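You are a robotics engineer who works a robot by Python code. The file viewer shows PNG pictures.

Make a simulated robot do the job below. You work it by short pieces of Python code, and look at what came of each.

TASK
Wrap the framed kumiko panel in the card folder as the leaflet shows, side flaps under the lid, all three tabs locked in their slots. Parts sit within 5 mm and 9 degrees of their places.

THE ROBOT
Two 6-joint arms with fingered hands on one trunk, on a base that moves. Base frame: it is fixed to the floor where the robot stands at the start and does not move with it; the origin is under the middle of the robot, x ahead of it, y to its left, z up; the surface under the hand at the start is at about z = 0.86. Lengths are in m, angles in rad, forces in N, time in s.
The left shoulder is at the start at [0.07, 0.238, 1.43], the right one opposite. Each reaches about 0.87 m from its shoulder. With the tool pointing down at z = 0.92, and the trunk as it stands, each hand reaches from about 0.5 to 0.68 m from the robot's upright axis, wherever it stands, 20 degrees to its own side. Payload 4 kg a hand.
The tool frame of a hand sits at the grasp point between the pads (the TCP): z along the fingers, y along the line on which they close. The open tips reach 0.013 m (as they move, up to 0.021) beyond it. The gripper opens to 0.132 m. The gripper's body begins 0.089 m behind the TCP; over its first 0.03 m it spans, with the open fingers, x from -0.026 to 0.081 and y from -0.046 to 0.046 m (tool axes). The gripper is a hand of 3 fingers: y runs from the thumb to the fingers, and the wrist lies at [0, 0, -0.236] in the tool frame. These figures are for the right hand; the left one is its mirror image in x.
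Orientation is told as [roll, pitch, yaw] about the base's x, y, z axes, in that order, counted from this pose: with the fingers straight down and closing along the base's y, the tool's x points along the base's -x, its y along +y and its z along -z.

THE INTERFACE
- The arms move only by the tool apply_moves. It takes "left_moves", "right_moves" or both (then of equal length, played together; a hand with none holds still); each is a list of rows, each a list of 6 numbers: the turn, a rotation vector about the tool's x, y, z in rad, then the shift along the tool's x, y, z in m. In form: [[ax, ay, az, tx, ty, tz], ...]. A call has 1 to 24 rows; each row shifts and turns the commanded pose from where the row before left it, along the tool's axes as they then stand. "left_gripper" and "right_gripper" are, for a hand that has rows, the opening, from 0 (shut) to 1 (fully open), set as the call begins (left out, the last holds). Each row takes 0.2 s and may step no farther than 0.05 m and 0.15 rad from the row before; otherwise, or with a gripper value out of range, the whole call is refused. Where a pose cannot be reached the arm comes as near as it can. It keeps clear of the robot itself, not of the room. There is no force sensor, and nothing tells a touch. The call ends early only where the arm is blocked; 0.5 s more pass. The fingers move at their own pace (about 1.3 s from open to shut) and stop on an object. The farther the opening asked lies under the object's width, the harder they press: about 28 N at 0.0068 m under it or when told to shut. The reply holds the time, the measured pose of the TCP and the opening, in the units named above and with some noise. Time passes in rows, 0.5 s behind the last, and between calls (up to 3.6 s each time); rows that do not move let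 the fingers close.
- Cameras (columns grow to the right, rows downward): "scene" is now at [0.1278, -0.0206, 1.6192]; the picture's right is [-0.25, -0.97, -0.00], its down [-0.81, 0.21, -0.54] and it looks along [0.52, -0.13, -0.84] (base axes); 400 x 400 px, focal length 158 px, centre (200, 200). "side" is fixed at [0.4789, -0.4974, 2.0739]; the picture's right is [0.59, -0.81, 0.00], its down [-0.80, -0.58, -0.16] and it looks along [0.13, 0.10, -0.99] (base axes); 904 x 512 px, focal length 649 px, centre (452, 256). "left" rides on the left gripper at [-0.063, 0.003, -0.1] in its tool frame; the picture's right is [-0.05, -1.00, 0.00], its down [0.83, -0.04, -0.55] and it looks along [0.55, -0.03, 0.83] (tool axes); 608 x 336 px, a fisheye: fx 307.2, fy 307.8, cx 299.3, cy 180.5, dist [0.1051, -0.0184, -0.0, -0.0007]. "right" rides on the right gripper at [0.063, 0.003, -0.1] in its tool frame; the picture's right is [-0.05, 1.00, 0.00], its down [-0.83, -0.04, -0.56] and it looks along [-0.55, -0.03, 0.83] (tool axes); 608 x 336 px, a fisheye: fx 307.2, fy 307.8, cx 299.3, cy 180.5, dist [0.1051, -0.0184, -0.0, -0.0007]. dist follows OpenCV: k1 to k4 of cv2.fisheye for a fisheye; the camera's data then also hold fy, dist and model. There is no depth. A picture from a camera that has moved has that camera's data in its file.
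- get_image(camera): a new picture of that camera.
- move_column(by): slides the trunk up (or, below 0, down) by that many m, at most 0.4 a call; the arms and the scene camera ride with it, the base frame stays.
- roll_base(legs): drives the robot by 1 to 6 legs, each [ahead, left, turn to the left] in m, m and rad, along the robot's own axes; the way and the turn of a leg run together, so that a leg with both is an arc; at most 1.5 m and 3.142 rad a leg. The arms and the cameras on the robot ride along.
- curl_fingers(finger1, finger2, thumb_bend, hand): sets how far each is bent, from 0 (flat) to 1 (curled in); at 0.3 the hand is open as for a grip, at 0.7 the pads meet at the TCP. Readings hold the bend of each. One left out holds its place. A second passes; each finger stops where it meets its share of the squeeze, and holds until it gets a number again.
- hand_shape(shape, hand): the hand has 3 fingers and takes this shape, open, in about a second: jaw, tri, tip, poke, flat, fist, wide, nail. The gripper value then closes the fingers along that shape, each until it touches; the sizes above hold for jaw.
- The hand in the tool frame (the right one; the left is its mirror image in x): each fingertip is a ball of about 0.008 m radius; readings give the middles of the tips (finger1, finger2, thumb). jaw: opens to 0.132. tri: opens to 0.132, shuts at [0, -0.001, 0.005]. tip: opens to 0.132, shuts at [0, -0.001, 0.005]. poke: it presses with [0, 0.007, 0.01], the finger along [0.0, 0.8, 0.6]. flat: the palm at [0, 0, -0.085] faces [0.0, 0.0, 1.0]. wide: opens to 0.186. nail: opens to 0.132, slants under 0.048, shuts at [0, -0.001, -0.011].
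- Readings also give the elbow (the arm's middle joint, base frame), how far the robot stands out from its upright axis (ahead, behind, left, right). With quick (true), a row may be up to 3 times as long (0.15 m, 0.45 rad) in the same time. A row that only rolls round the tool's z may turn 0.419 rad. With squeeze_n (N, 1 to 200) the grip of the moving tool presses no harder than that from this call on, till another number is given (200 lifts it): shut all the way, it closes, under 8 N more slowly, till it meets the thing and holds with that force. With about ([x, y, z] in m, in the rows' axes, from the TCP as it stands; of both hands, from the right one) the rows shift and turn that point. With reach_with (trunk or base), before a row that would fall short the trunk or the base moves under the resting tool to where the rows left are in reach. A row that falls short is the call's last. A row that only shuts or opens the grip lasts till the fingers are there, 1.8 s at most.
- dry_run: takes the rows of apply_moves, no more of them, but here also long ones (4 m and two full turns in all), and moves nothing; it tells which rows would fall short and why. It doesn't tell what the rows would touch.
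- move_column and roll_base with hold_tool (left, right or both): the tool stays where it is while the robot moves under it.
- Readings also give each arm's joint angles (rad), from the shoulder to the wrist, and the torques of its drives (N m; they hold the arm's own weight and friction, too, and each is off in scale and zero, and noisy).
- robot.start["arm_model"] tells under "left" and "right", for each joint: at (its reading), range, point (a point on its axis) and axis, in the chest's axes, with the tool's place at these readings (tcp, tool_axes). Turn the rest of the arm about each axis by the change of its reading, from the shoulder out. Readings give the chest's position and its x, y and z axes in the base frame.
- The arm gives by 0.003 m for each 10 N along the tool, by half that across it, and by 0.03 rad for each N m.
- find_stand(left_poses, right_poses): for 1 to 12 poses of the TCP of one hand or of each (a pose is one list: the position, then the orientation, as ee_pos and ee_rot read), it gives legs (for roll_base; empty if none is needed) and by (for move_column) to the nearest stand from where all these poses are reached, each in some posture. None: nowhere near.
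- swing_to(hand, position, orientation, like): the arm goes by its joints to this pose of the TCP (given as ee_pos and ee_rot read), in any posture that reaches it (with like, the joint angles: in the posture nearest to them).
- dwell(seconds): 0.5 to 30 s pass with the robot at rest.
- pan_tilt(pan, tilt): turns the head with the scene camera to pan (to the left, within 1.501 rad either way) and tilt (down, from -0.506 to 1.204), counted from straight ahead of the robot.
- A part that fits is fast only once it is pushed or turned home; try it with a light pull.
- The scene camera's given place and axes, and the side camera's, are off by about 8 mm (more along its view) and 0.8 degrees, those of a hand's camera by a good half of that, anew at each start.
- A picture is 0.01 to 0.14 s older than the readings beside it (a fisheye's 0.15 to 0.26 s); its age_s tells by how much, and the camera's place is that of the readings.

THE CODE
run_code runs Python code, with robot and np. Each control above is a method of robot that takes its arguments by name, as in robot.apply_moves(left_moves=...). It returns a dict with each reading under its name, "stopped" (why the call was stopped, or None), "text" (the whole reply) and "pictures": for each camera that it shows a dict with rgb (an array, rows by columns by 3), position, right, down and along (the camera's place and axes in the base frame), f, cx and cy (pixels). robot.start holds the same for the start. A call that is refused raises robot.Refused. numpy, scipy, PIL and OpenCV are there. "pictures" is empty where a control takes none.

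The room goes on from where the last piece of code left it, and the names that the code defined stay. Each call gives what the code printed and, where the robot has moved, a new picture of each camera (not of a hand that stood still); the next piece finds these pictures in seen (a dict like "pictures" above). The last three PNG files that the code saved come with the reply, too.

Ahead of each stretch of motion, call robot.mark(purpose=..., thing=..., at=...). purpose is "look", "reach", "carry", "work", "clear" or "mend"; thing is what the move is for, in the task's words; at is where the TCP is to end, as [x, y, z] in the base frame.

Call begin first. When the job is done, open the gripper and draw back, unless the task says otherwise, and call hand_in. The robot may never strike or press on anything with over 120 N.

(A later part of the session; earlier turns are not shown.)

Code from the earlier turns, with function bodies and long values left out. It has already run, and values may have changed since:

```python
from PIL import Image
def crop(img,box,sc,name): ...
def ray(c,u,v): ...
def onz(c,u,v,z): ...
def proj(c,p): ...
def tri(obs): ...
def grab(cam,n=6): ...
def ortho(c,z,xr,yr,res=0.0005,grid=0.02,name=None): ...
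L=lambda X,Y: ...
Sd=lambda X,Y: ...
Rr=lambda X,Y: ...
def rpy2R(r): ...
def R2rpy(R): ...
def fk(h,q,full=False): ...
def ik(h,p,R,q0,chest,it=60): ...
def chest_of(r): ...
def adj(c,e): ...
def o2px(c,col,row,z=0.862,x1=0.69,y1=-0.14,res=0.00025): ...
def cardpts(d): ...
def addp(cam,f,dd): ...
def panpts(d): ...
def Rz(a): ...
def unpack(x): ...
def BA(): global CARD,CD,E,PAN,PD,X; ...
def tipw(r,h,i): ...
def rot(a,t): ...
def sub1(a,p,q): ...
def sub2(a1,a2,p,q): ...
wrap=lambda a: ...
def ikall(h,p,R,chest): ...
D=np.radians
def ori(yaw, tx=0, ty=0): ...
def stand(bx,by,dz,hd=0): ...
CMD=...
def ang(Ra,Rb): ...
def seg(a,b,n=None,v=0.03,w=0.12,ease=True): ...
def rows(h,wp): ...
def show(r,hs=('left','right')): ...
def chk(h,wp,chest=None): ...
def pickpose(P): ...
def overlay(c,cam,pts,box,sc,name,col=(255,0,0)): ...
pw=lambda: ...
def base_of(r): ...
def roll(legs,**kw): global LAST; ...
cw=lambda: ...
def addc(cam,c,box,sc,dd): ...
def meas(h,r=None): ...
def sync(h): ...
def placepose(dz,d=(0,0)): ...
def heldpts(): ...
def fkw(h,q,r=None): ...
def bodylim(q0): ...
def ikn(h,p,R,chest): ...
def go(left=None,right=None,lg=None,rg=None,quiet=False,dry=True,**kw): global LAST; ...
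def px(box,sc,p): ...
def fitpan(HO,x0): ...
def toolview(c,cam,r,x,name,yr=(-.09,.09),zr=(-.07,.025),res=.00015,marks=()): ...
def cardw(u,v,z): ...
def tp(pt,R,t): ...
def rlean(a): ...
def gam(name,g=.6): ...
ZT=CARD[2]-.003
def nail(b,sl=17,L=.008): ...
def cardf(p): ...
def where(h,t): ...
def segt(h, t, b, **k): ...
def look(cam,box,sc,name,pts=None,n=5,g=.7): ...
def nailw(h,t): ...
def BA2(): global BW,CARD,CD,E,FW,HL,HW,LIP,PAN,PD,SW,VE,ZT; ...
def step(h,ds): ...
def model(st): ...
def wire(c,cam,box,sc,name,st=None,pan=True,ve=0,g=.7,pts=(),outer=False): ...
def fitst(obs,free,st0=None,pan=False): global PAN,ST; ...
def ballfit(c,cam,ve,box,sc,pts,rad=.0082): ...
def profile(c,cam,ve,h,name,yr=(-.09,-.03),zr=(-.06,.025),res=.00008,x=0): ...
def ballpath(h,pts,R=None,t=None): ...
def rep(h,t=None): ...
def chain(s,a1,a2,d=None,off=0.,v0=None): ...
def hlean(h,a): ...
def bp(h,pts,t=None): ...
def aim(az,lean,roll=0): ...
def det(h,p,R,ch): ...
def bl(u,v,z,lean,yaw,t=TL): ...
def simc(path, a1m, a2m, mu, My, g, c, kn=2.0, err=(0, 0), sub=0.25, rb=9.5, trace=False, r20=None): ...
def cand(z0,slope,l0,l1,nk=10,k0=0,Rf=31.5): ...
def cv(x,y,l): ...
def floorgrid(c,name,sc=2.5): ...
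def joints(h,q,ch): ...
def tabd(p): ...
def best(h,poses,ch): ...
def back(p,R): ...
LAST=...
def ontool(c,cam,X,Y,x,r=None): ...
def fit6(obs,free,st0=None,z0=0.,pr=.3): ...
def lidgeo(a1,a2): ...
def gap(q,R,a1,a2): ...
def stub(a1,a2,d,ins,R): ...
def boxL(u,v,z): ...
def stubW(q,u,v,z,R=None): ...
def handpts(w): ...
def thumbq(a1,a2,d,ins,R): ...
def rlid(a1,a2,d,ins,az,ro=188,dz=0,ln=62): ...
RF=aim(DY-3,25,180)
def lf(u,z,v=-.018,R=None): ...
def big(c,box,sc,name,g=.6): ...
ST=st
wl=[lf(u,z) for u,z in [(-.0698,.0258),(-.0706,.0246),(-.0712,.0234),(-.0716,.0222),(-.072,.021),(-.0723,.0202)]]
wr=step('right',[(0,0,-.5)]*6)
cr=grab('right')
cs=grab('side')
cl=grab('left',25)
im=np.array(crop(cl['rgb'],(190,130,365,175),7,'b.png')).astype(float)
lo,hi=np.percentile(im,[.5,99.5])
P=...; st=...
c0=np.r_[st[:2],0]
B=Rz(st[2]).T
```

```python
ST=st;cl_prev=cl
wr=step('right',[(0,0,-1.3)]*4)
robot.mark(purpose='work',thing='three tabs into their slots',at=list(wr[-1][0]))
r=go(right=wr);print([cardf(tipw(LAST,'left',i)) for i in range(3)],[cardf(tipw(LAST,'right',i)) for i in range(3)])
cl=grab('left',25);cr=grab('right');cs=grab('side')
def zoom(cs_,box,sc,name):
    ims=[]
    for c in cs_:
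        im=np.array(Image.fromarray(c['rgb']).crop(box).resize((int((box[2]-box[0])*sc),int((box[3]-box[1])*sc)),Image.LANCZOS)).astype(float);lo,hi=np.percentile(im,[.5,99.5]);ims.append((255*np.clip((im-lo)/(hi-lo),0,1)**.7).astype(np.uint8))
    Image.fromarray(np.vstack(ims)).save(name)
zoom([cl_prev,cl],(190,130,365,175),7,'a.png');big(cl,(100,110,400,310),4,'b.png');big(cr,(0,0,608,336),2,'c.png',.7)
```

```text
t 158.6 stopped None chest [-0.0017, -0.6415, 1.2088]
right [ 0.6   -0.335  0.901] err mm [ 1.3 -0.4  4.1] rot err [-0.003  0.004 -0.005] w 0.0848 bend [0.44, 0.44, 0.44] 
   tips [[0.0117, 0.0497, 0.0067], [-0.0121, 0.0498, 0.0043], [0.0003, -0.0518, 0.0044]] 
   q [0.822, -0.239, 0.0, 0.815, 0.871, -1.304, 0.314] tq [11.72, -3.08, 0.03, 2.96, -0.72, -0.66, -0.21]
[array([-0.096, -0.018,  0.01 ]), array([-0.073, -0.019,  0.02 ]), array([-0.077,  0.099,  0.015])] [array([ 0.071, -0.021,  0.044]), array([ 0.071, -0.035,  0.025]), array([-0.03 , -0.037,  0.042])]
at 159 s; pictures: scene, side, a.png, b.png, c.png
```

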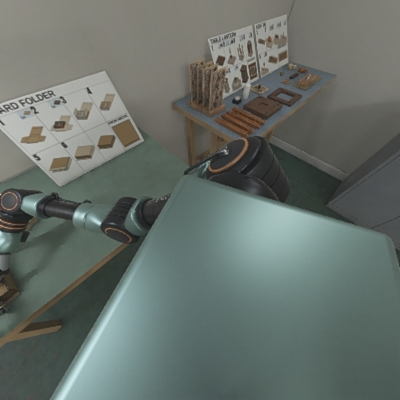

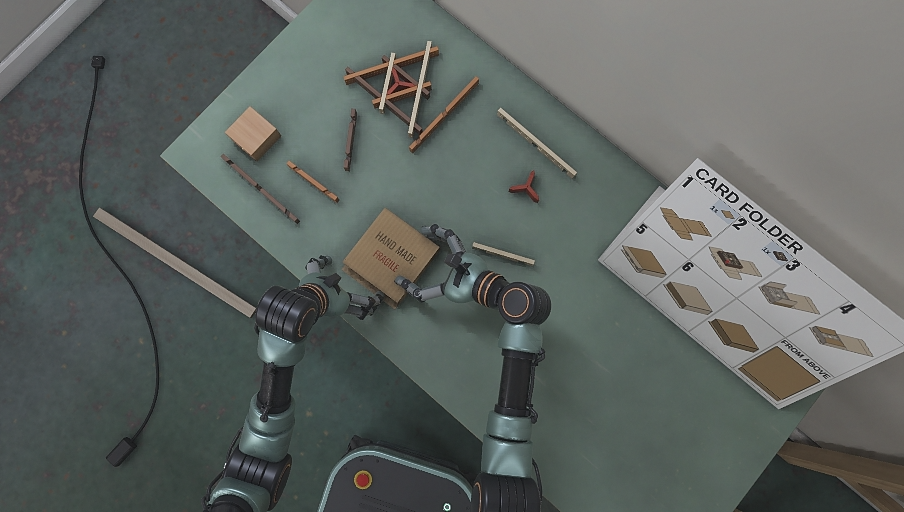

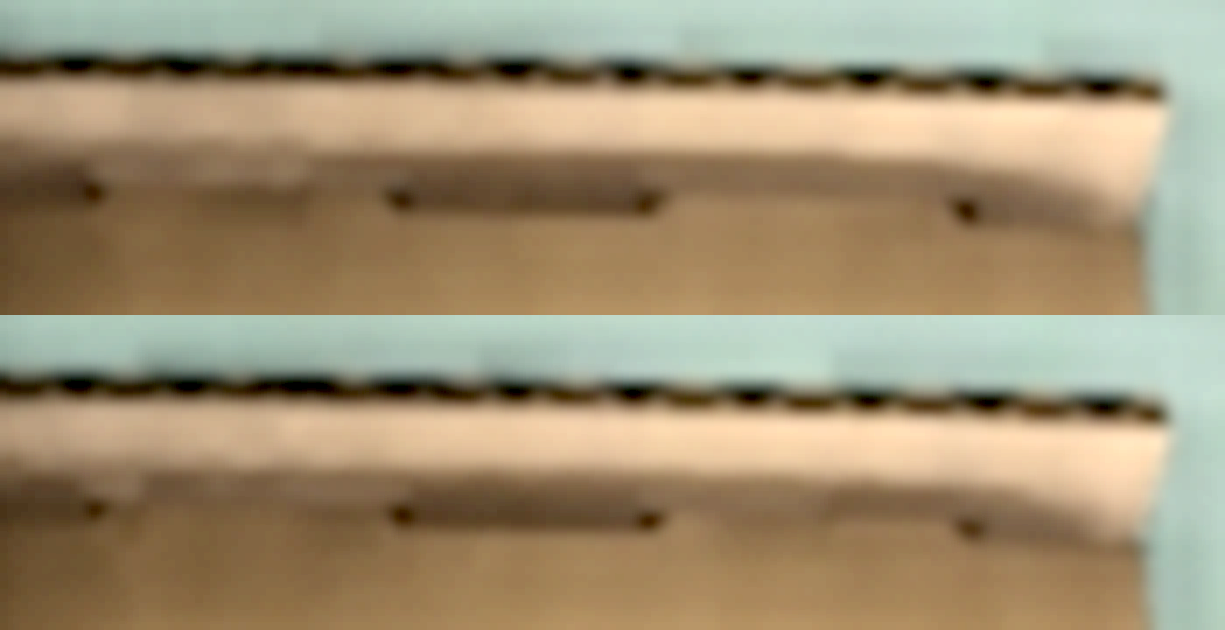

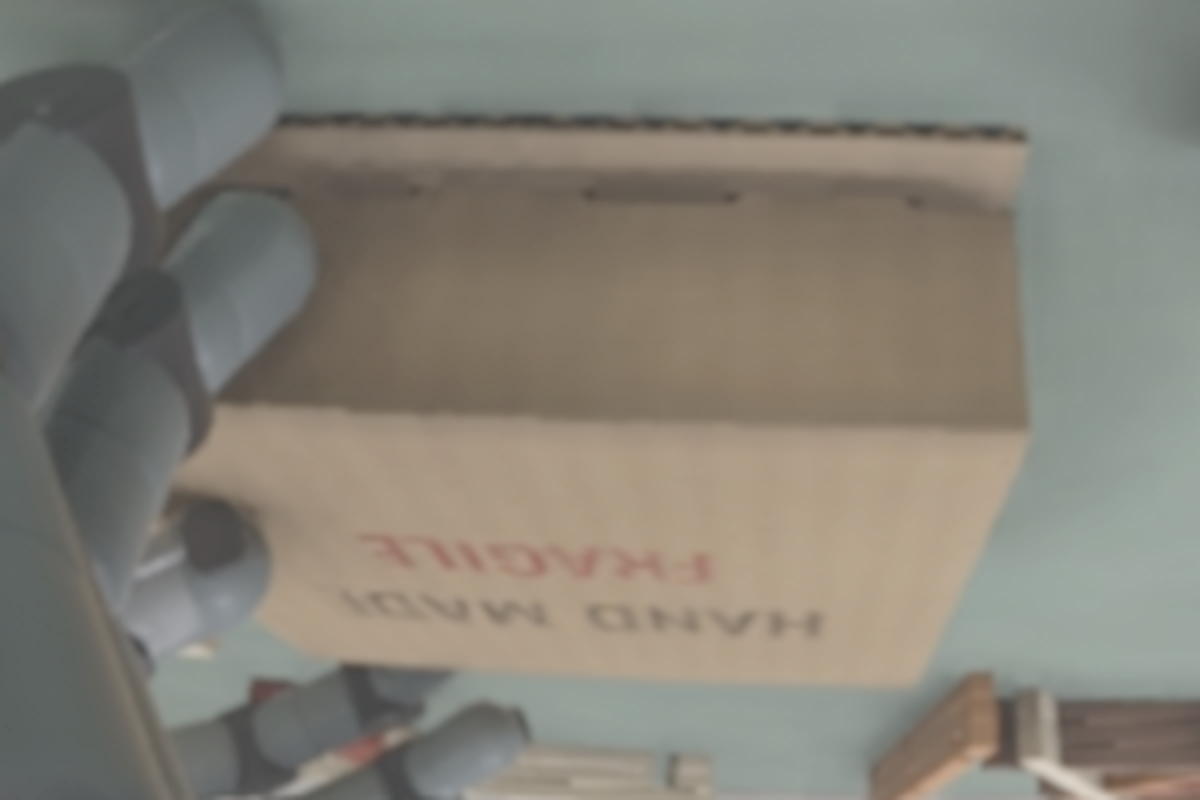

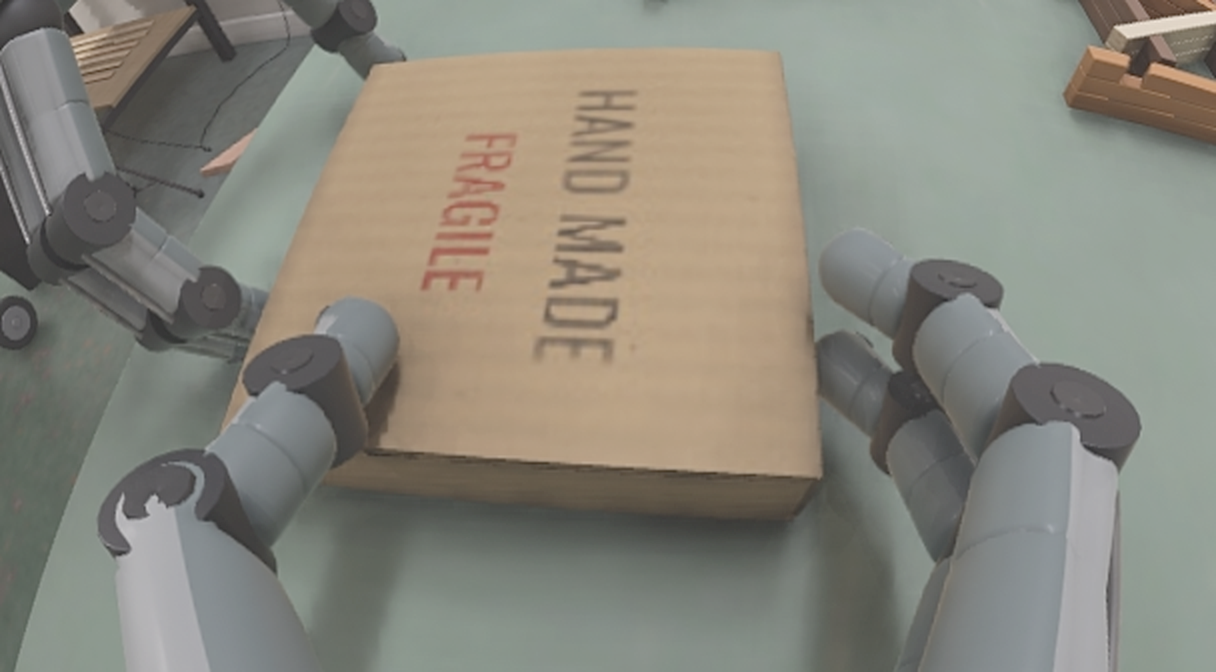

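```python
TF1=np.array([-.012,.0585,.0046]);cl_low=cl;cr_low=cr;ST_low=ST.copy()
def lf1(u,v,z): return tp(cardw(u,v,ZT+z),RF,TF1)
wl=[lf(-.076,.0208),lf(-.081,.028),lf(-.082,.042,-.014),lf(-.074,.056,-.007),lf1(-.078,.002,.054),lf1(-.062,.007,.054),lf1(-.055,.008,.050)]
chk('left',wl)
robot.mark(purpose='reach',thing='front edge of the lid, over the tabs',at=list(wl[-1][0]))
r=go(left=wl);print([cardf(tipw(LAST,'left',i)) for i in range(3)],[cardf(tipw(LAST,'right',i)) for i in range(3)])
cl=grab('left',25);cr=grab('right');cs=grab('side')
big(cs,(300,160,475,325),5.5,'a.png',.7);big(cl,(0,0,400,260),3,'b.png');big(cr,(0,0,608,336),2,'c.png',.7)
```

```text
left 7 margins [0.21, 0.18, 0.14, 0.12, 0.14, 0.17, 0.2]
t 160.5 stopped None chest [-0.0013, -0.6415, 1.2088]
left [ 0.533 -0.233  0.92 ] err mm [0.  0.1 0.5] rot err [ 0.002  0.001 -0.001] w 0.1001 bend [0.4, 0.39, 0.4] 
   tips [[-0.0119, 0.0585, 0.0046], [0.0123, 0.0585, 0.0055], [-0.0003, -0.0589, 0.0044]] 
   q [0.613, 0.044, 0.0, 1.625, 0.201, -1.822, -1.871] tq [15.41, 0.83, 0.87, 5.88, 0.27, 0.31, -0.06]
[array([-0.055,  0.008,  0.05 ]), array([-0.033,  0.007,  0.06 ]), array([-0.037,  0.125,  0.056])] [array([ 0.071, -0.021,  0.044]), array([ 0.071, -0.033,  0.023]), array([-0.03 , -0.037,  0.042])]
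at 160 s; pictures: scene, left, side, a.png, b.png, c.png
```

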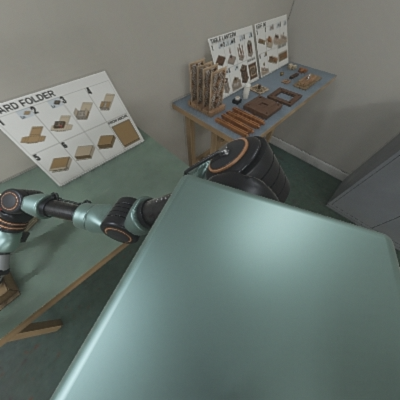

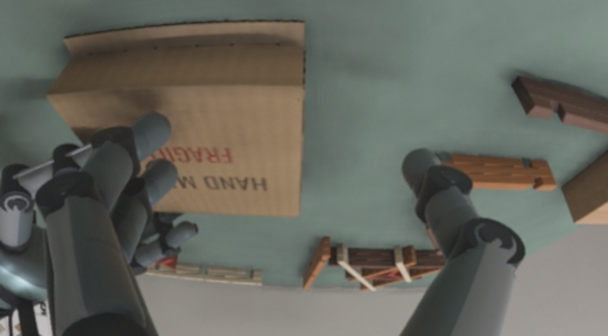

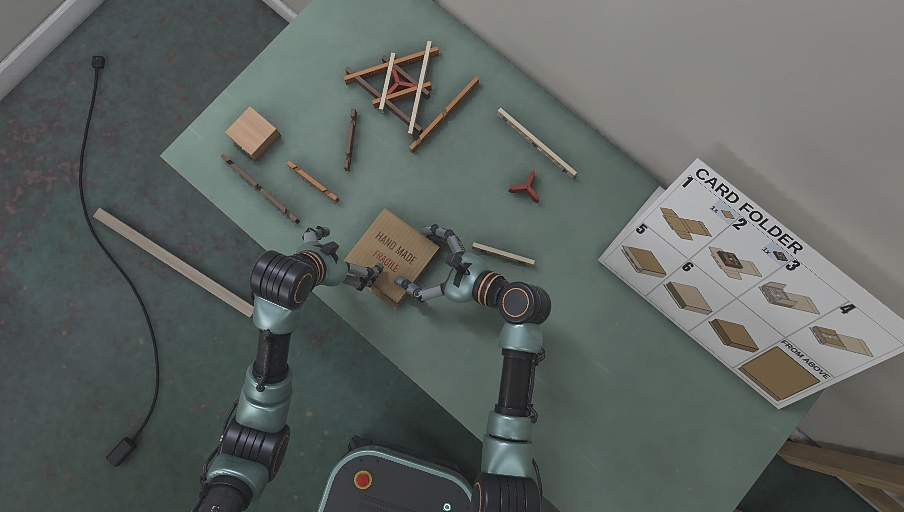

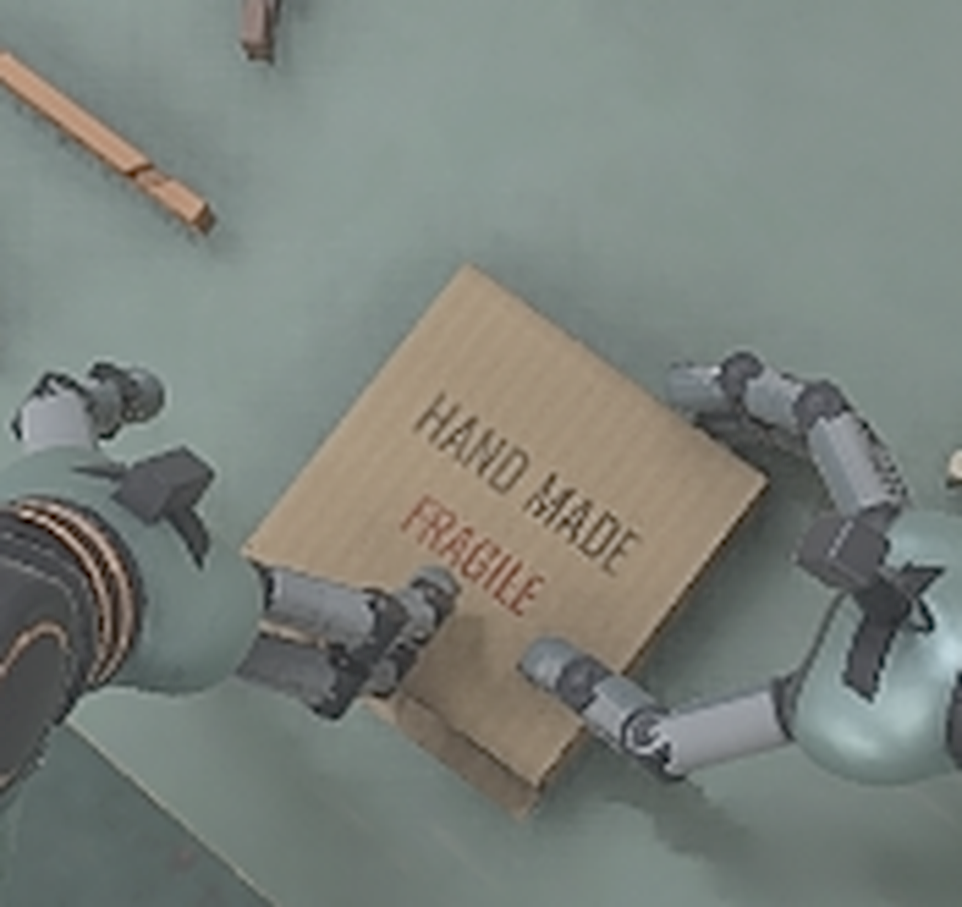

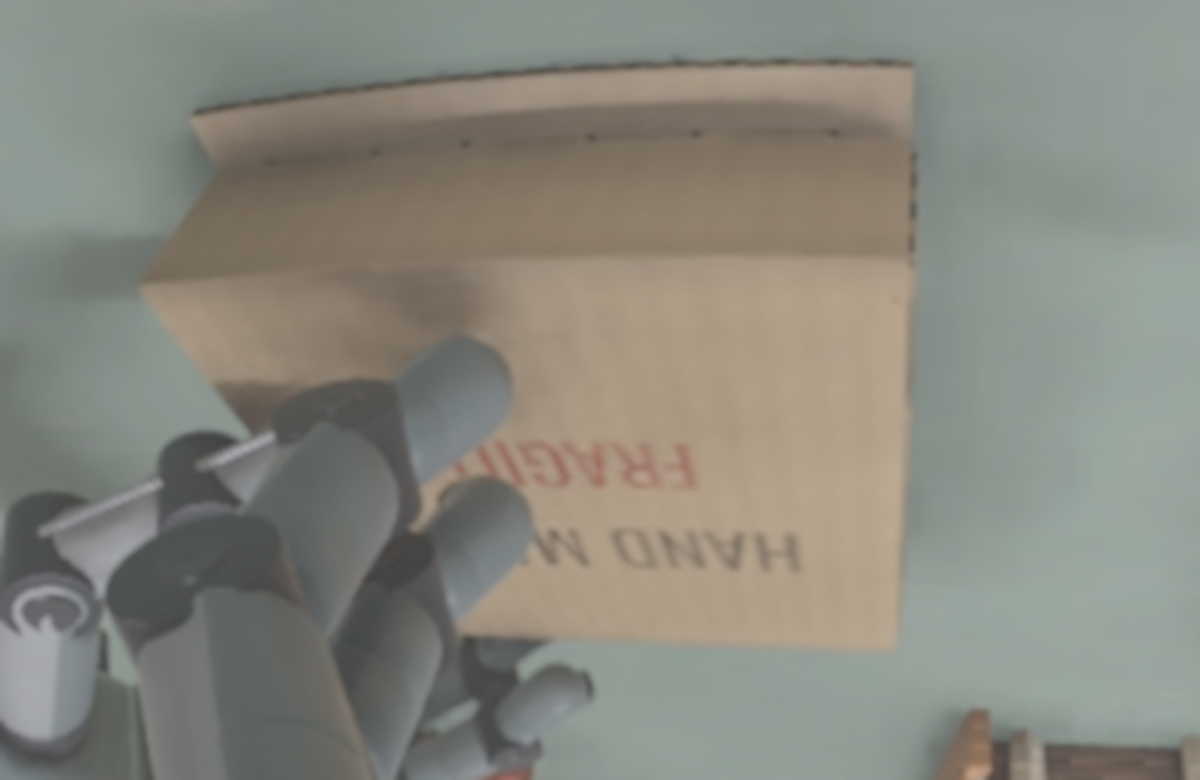

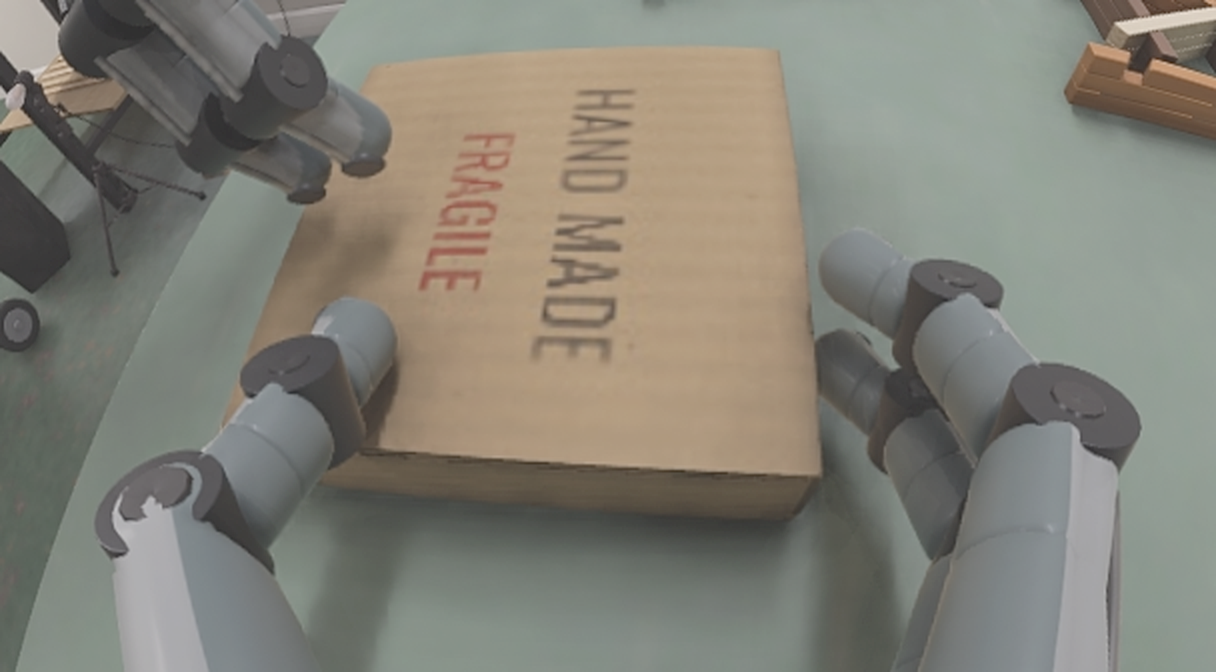

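```python
print({k:(cardf(v[0]).round(4)) for k,v in CMD.items()})
cl=grab('left',2); cs=grab('side',2); cr=grab('right',2)
big(cl,(0,0,608,336),2,'l.png',1.0)
big(cs,(300,160,475,325),5.5,'s.png',1.0)
big(cr,(0,0,608,336),2,'r.png',1.0)
```

```text
{'left': array([-0.042,  0.066,  0.059]), 'right': array([ 0.021, -0.036,  0.036])}
at 160 s; pictures: l.png, s.png, r.png
```

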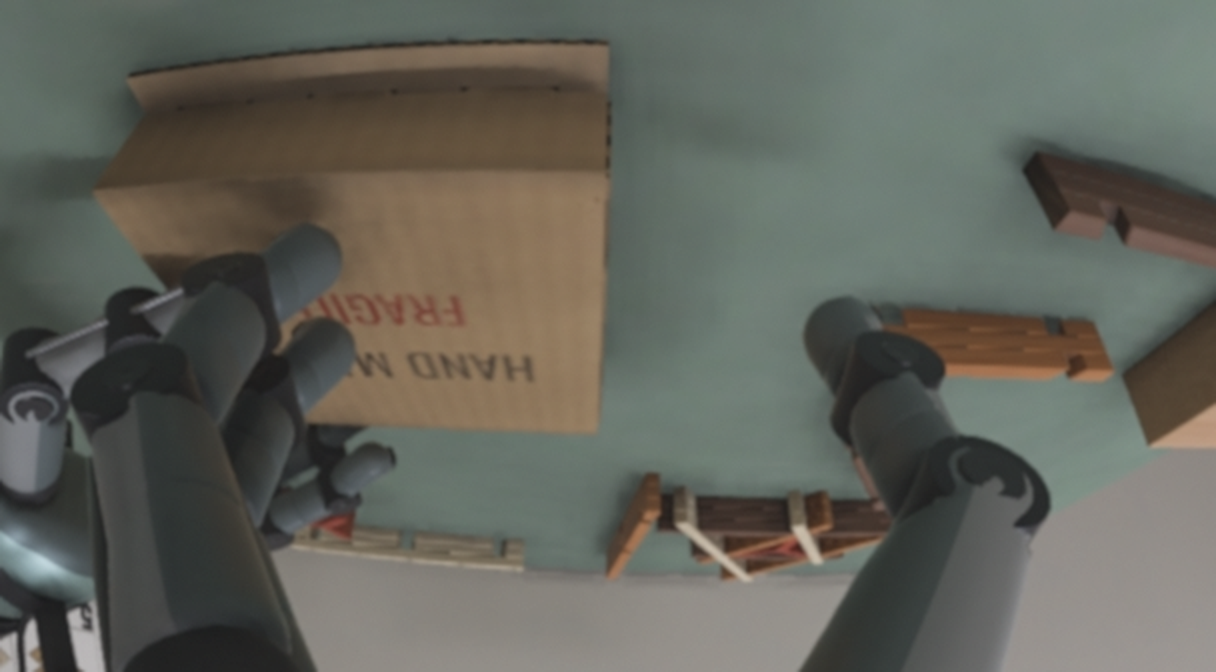

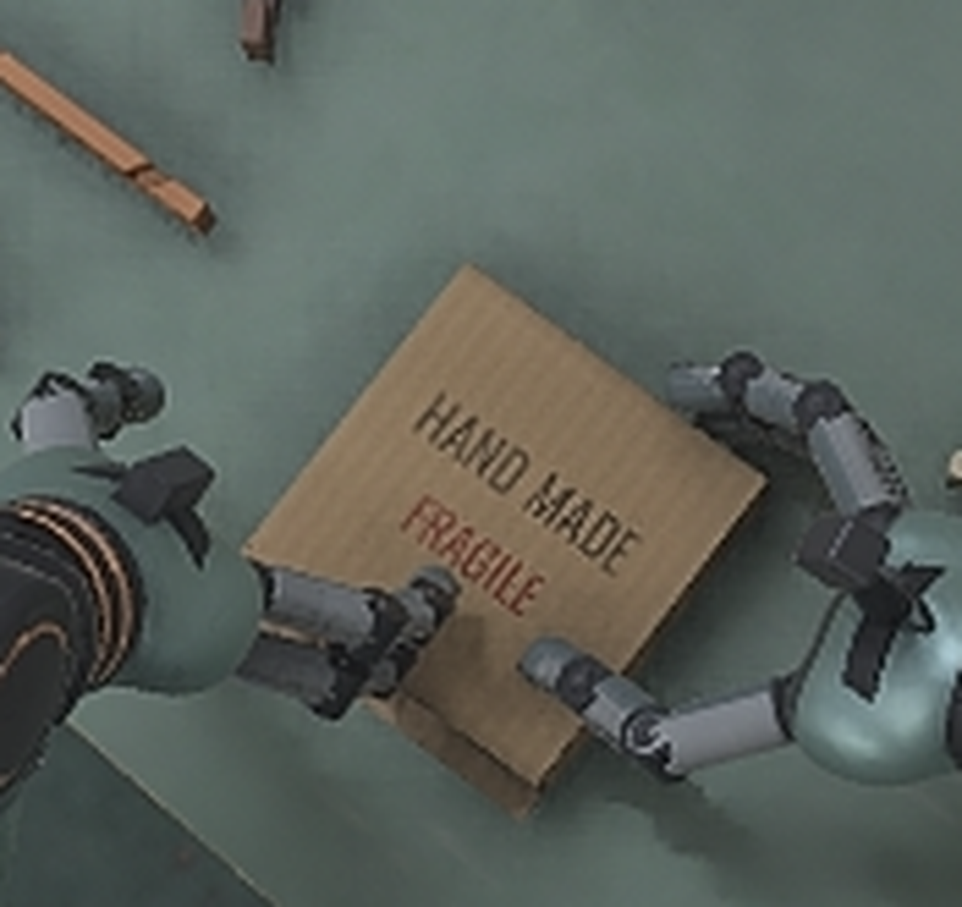

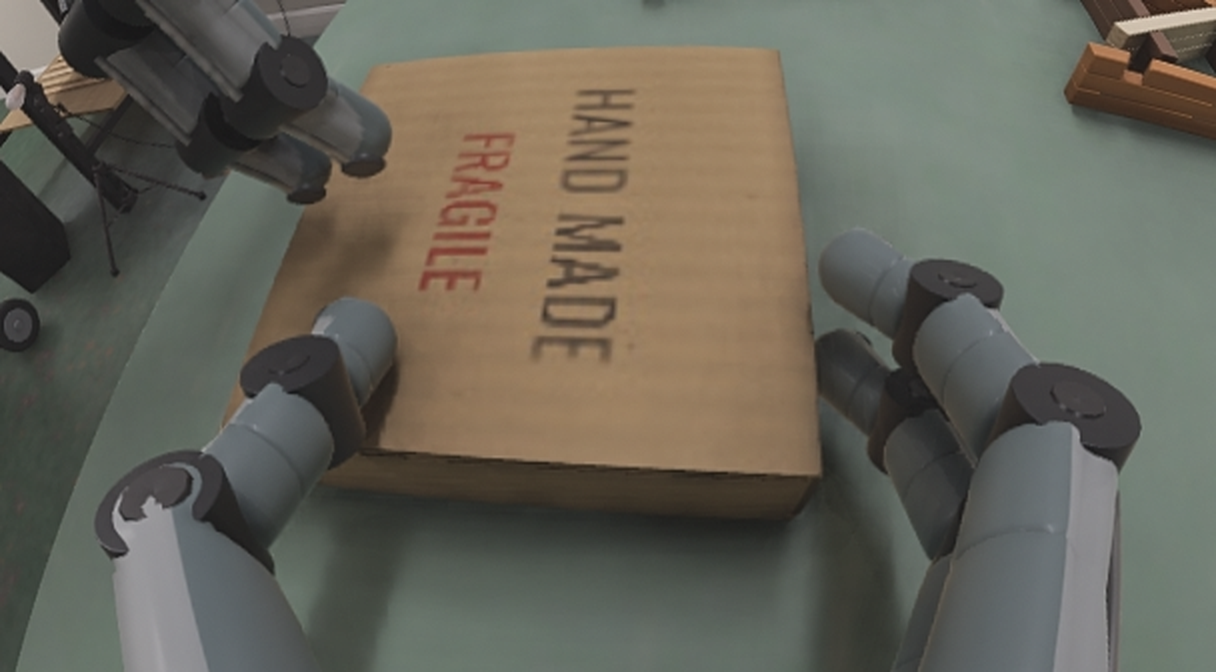

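```python
cl_before=grab('left',6); cr_before=grab('right',4)
zs=[0.046,0.043,0.041,0.039,0.037,0.0355,0.0355]
wp=[lf1(-0.055,0.008,z) for z in zs]
chk('left',wp)
robot.mark(purpose='work',thing='lid front edge, to lock the three tabs',at=[float(x) for x in wp[-1][0]])
r=go(left=wp)
print([cardf(tipw(r,'left',i)).round(4) for i in range(3)],[cardf(tipw(r,'right',i)).round(4) for i in range(3)])
cl=grab('left',6); cr=grab('right',4)
zoom([cl_before,cl],(30,0,330,130),4,'l.png')
zoom([cr_before,cr],(80,60,440,280),3,'r.png')
```

```text
left 7 margins [0.2, 0.21, 0.22, 0.22, 0.23, 0.23, 0.23]
t 162.0 stopped None chest [-0.0031, -0.6437, 1.2088]
left [ 0.532 -0.233  0.912] err mm [-1.4  0.9  7.7] rot err [-0.01  -0.002 -0.001] w 0.1003 bend [0.4, 0.39, 0.4] 
   tips [[-0.0119, 0.0585, 0.0046], [0.0123, 0.0585, 0.0055], [-0.0003, -0.0589, 0.0044]] 
   q [0.6, 0.052, 0.0, 1.609, 0.223, -1.796, -1.869] tq [10.39, 1.22, 0.99, 1.77, 0.2, -0.5, -0.23]
[array([-0.056,  0.009,  0.044]), array([-0.034,  0.007,  0.053]), array([-0.038,  0.125,  0.048])] [array([ 0.069, -0.021,  0.044]), array([ 0.07 , -0.034,  0.024]), array([-0.03 , -0.036,  0.042])]
at 162 s; pictures: scene, left, side, l.png, r.png
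```

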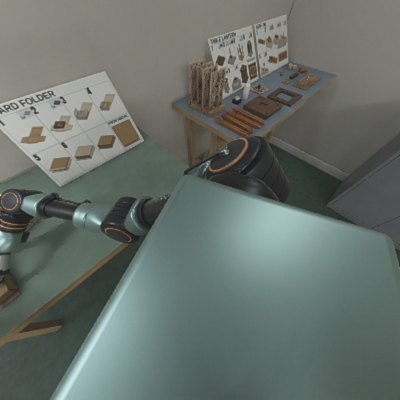

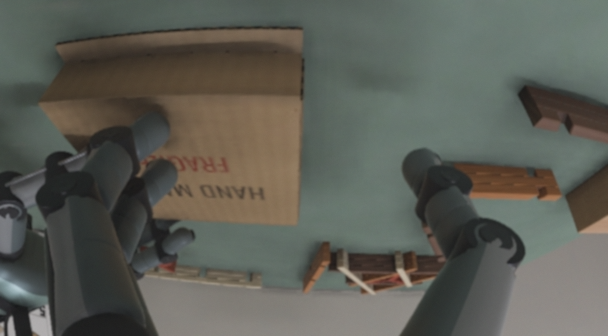

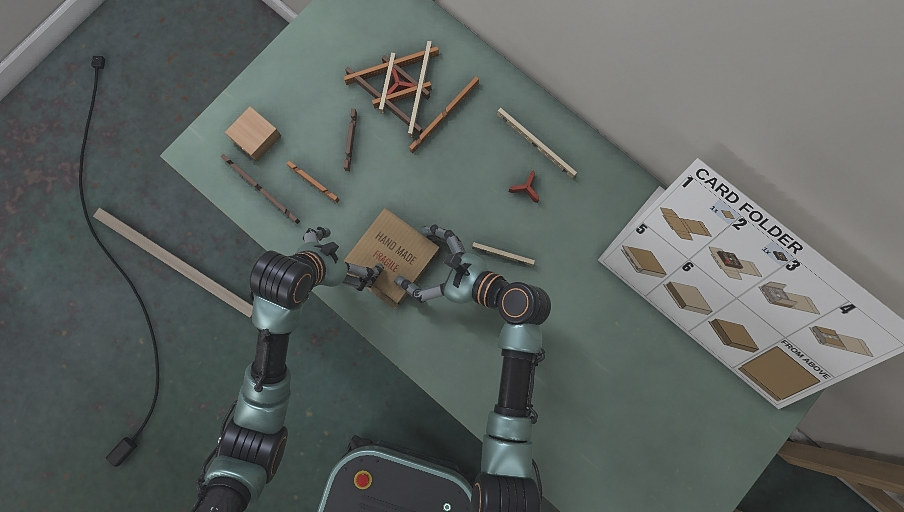

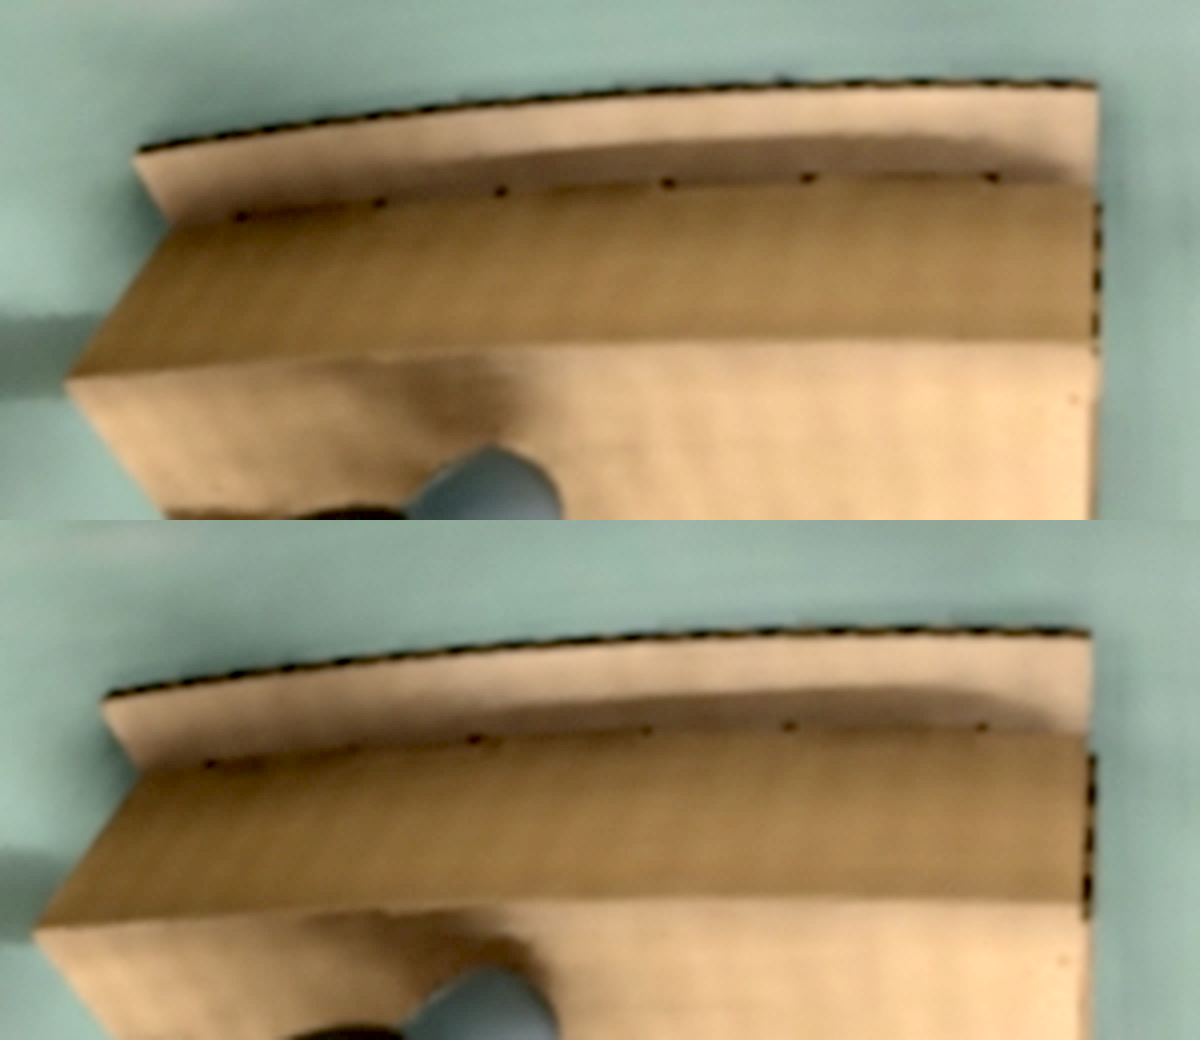

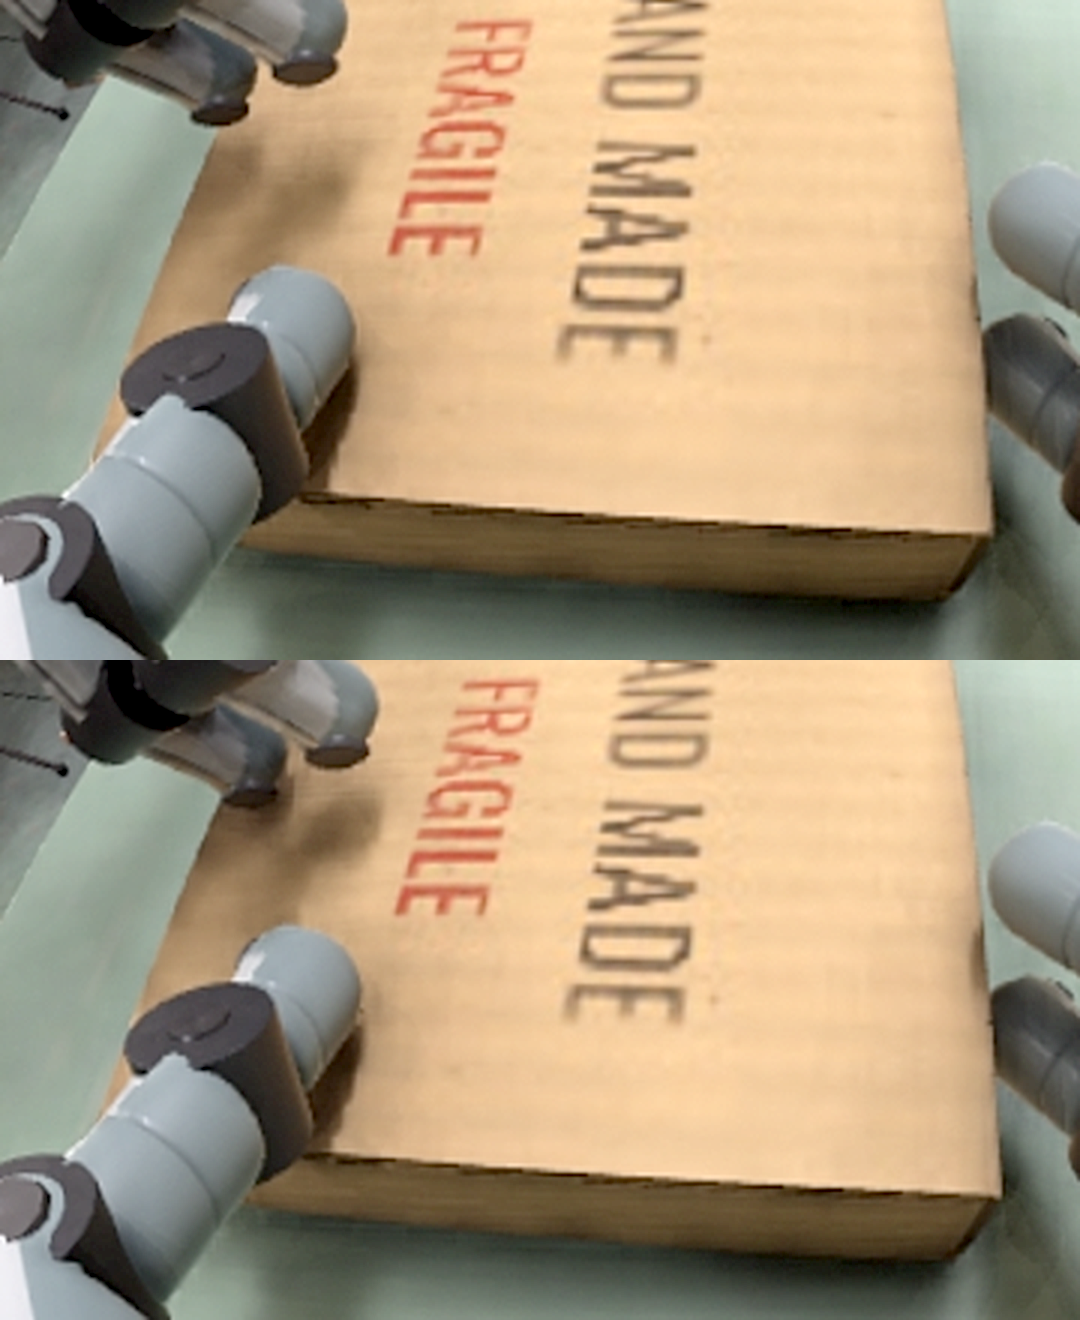

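```python
wr=step('right',[(1,0,3),(1.5,0,3),(1.5,0,4),(0.5,0,4),(0,0,2),(0,0,0),(0,0,0),(0,0,0)])
wl=[lf1(-0.055,0.008,z) for z in [0.0355,0.036,0.038,0.041,0.044,0.047,0.049,0.050]]
chk('right',wr)
robot.mark(purpose='clear',thing='lid of the card folder',at=[float(x) for x in wl[-1][0]])
r=go(left=wl,right=wr)
print([cardf(tipw(r,'left',i)).round(4) for i in range(3)],[cardf(tipw(r,'right',i)).round(4) for i in range(3)])
cl2=grab('left',6); cr2=grab('right',4); cs2=grab('side',4)
zoom([cl_before,cl2],(30,0,330,130),4,'l.png')
big(cr2,(0,0,608,336),2,'r.png',0.8)
big(cs2,(300,160,475,325),5.5,'s.png',0.9)
```

```text
right 8 margins [0.11, 0.11, 0.12, 0.12, 0.12, 0.12, 0.12, 0.12]
t 163.9 stopped None chest [-0.002, -0.6415, 1.2093]
left [ 0.534 -0.234  0.919] err mm [ 0.4 -0.1 -0.6] rot err [ 0.003  0.    -0.   ] w 0.1003 bend [0.4, 0.39, 0.4] 
   tips [[-0.0119, 0.0585, 0.0046], [0.0123, 0.0585, 0.0055], [-0.0003, -0.0589, 0.0044]] 
   q [0.611, 0.042, 0.0, 1.625, 0.201, -1.82, -1.873] tq [16.09, 1.84, 0.84, 5.35, 0.4, 0.27, -0.06]
right [ 0.603 -0.334  0.913] err mm [-0.1  0.5  1. ] rot err [-0.011 -0.001 -0.003] w 0.0849 bend [0.44, 0.44, 0.45] 
   tips [[0.0117, 0.0497, 0.0067], [-0.0123, 0.0499, 0.0064], [-0.0007, -0.0514, 0.0049]] 
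   q [0.838, -0.239, 0.0, 0.831, 0.86, -1.319, 0.337] tq [16.4, -4.34, 0.08, 6.55, 0.62, 0.2, 0.0]
[array([-0.054,  0.008,  0.049]), array([-0.032,  0.006,  0.059]), array([-0.036,  0.124,  0.055])] [array([ 0.074, -0.02 ,  0.057]), array([ 0.074, -0.032,  0.036]), array([-0.027, -0.036,  0.054])]
at 164 s; pictures: scene, right, left, side, l.png, r.png, s.png
```

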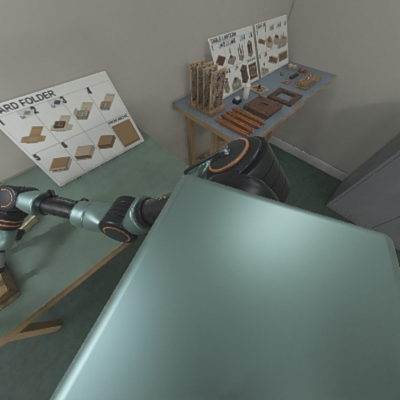

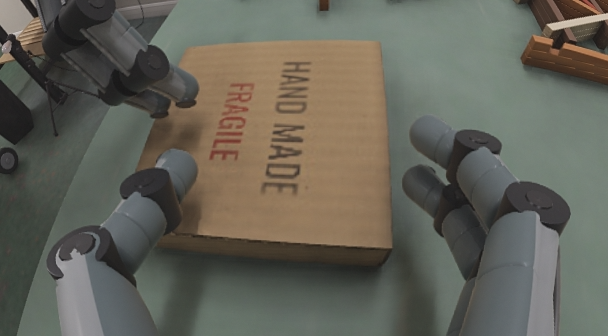

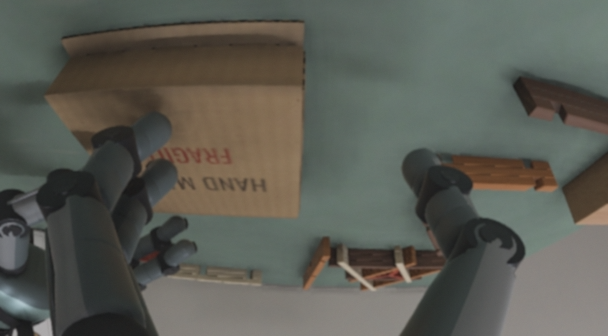

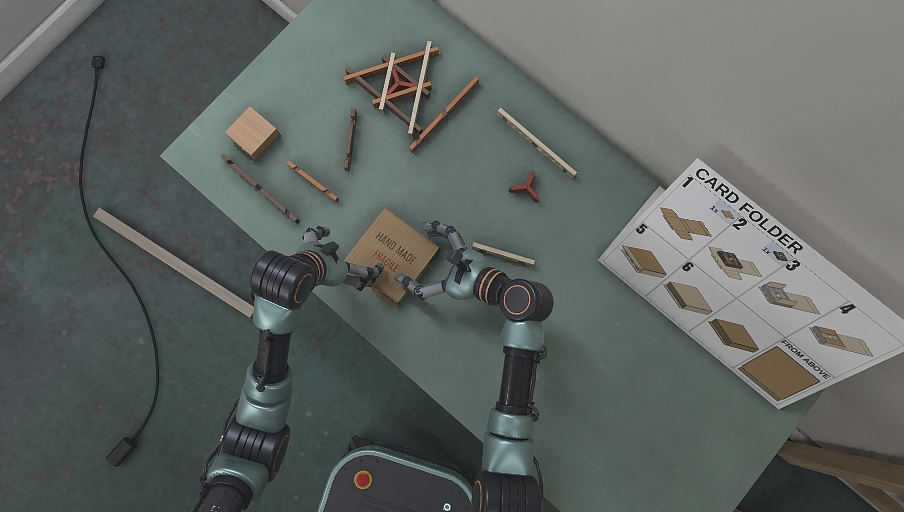

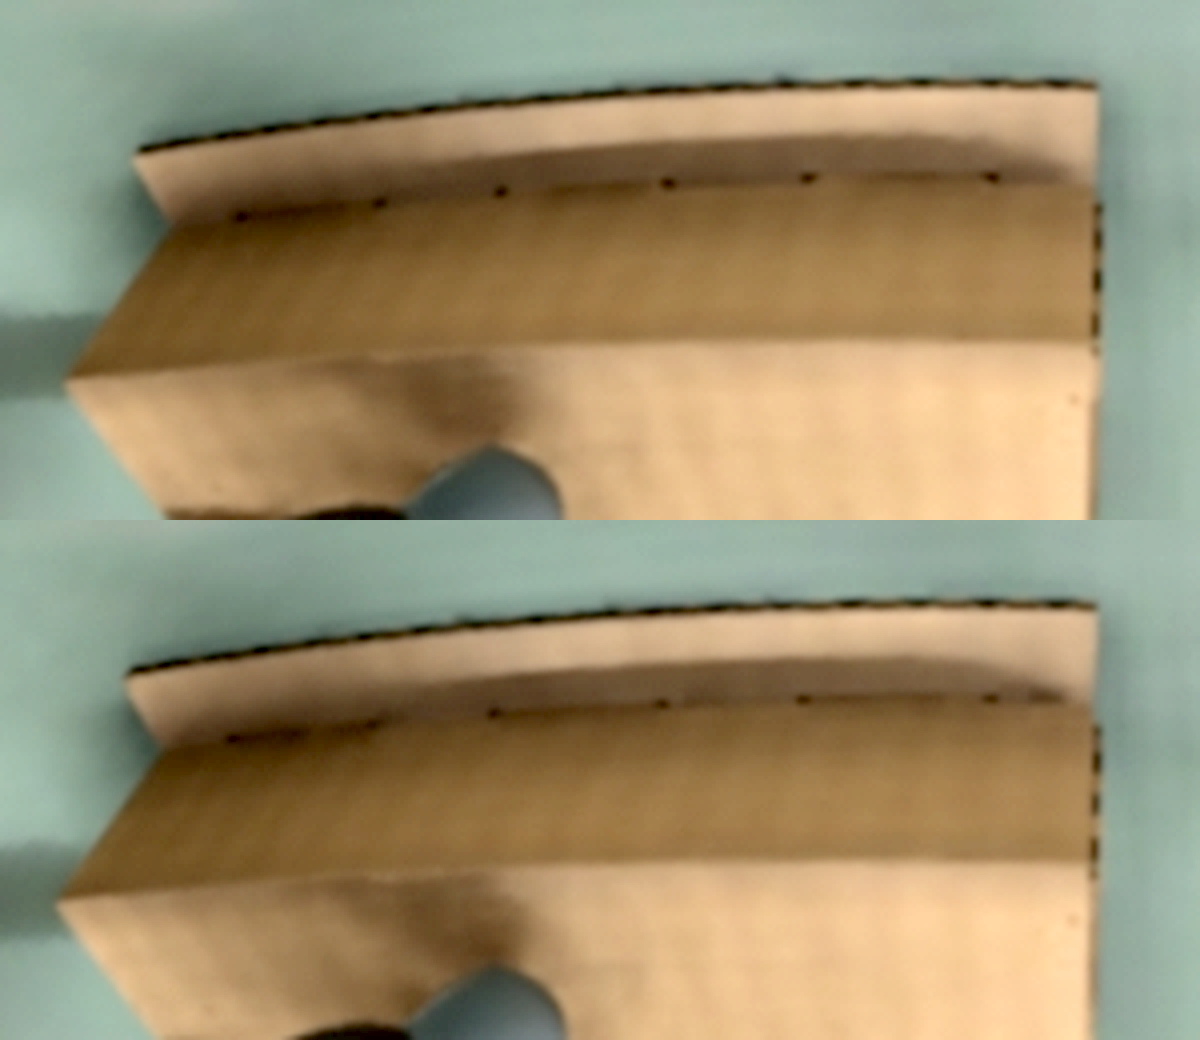

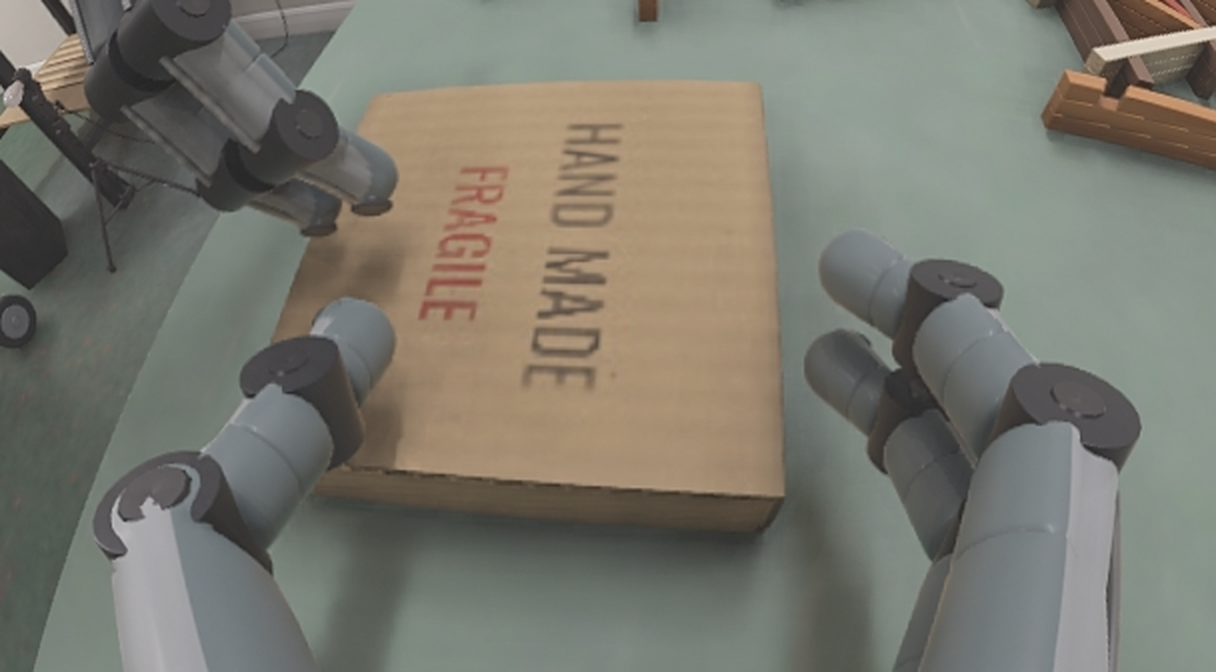

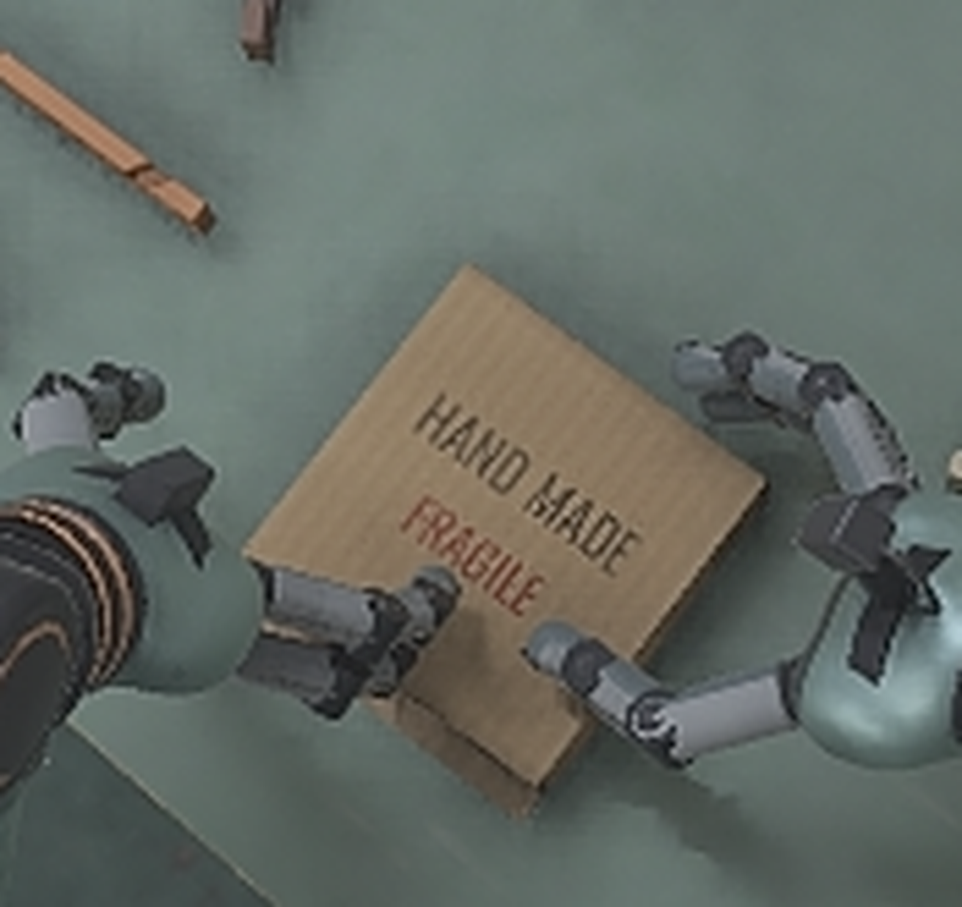

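```python
cl3=grab('left',10); cr3=grab('right',8)
zoom([cl3],(255,10,345,230),5,'l.png')
zoom([cr3],(140,210,410,285),4.4,'r.png')
print('left cam',cardf(cl3['position']).round(4),'right cam',cardf(cr3['position']).round(4))
```

```text
left cam [-0.141  0.07   0.122] right cam [ 0.04  -0.093  0.155]
at 164 s; pictures: l.png, r.png
```

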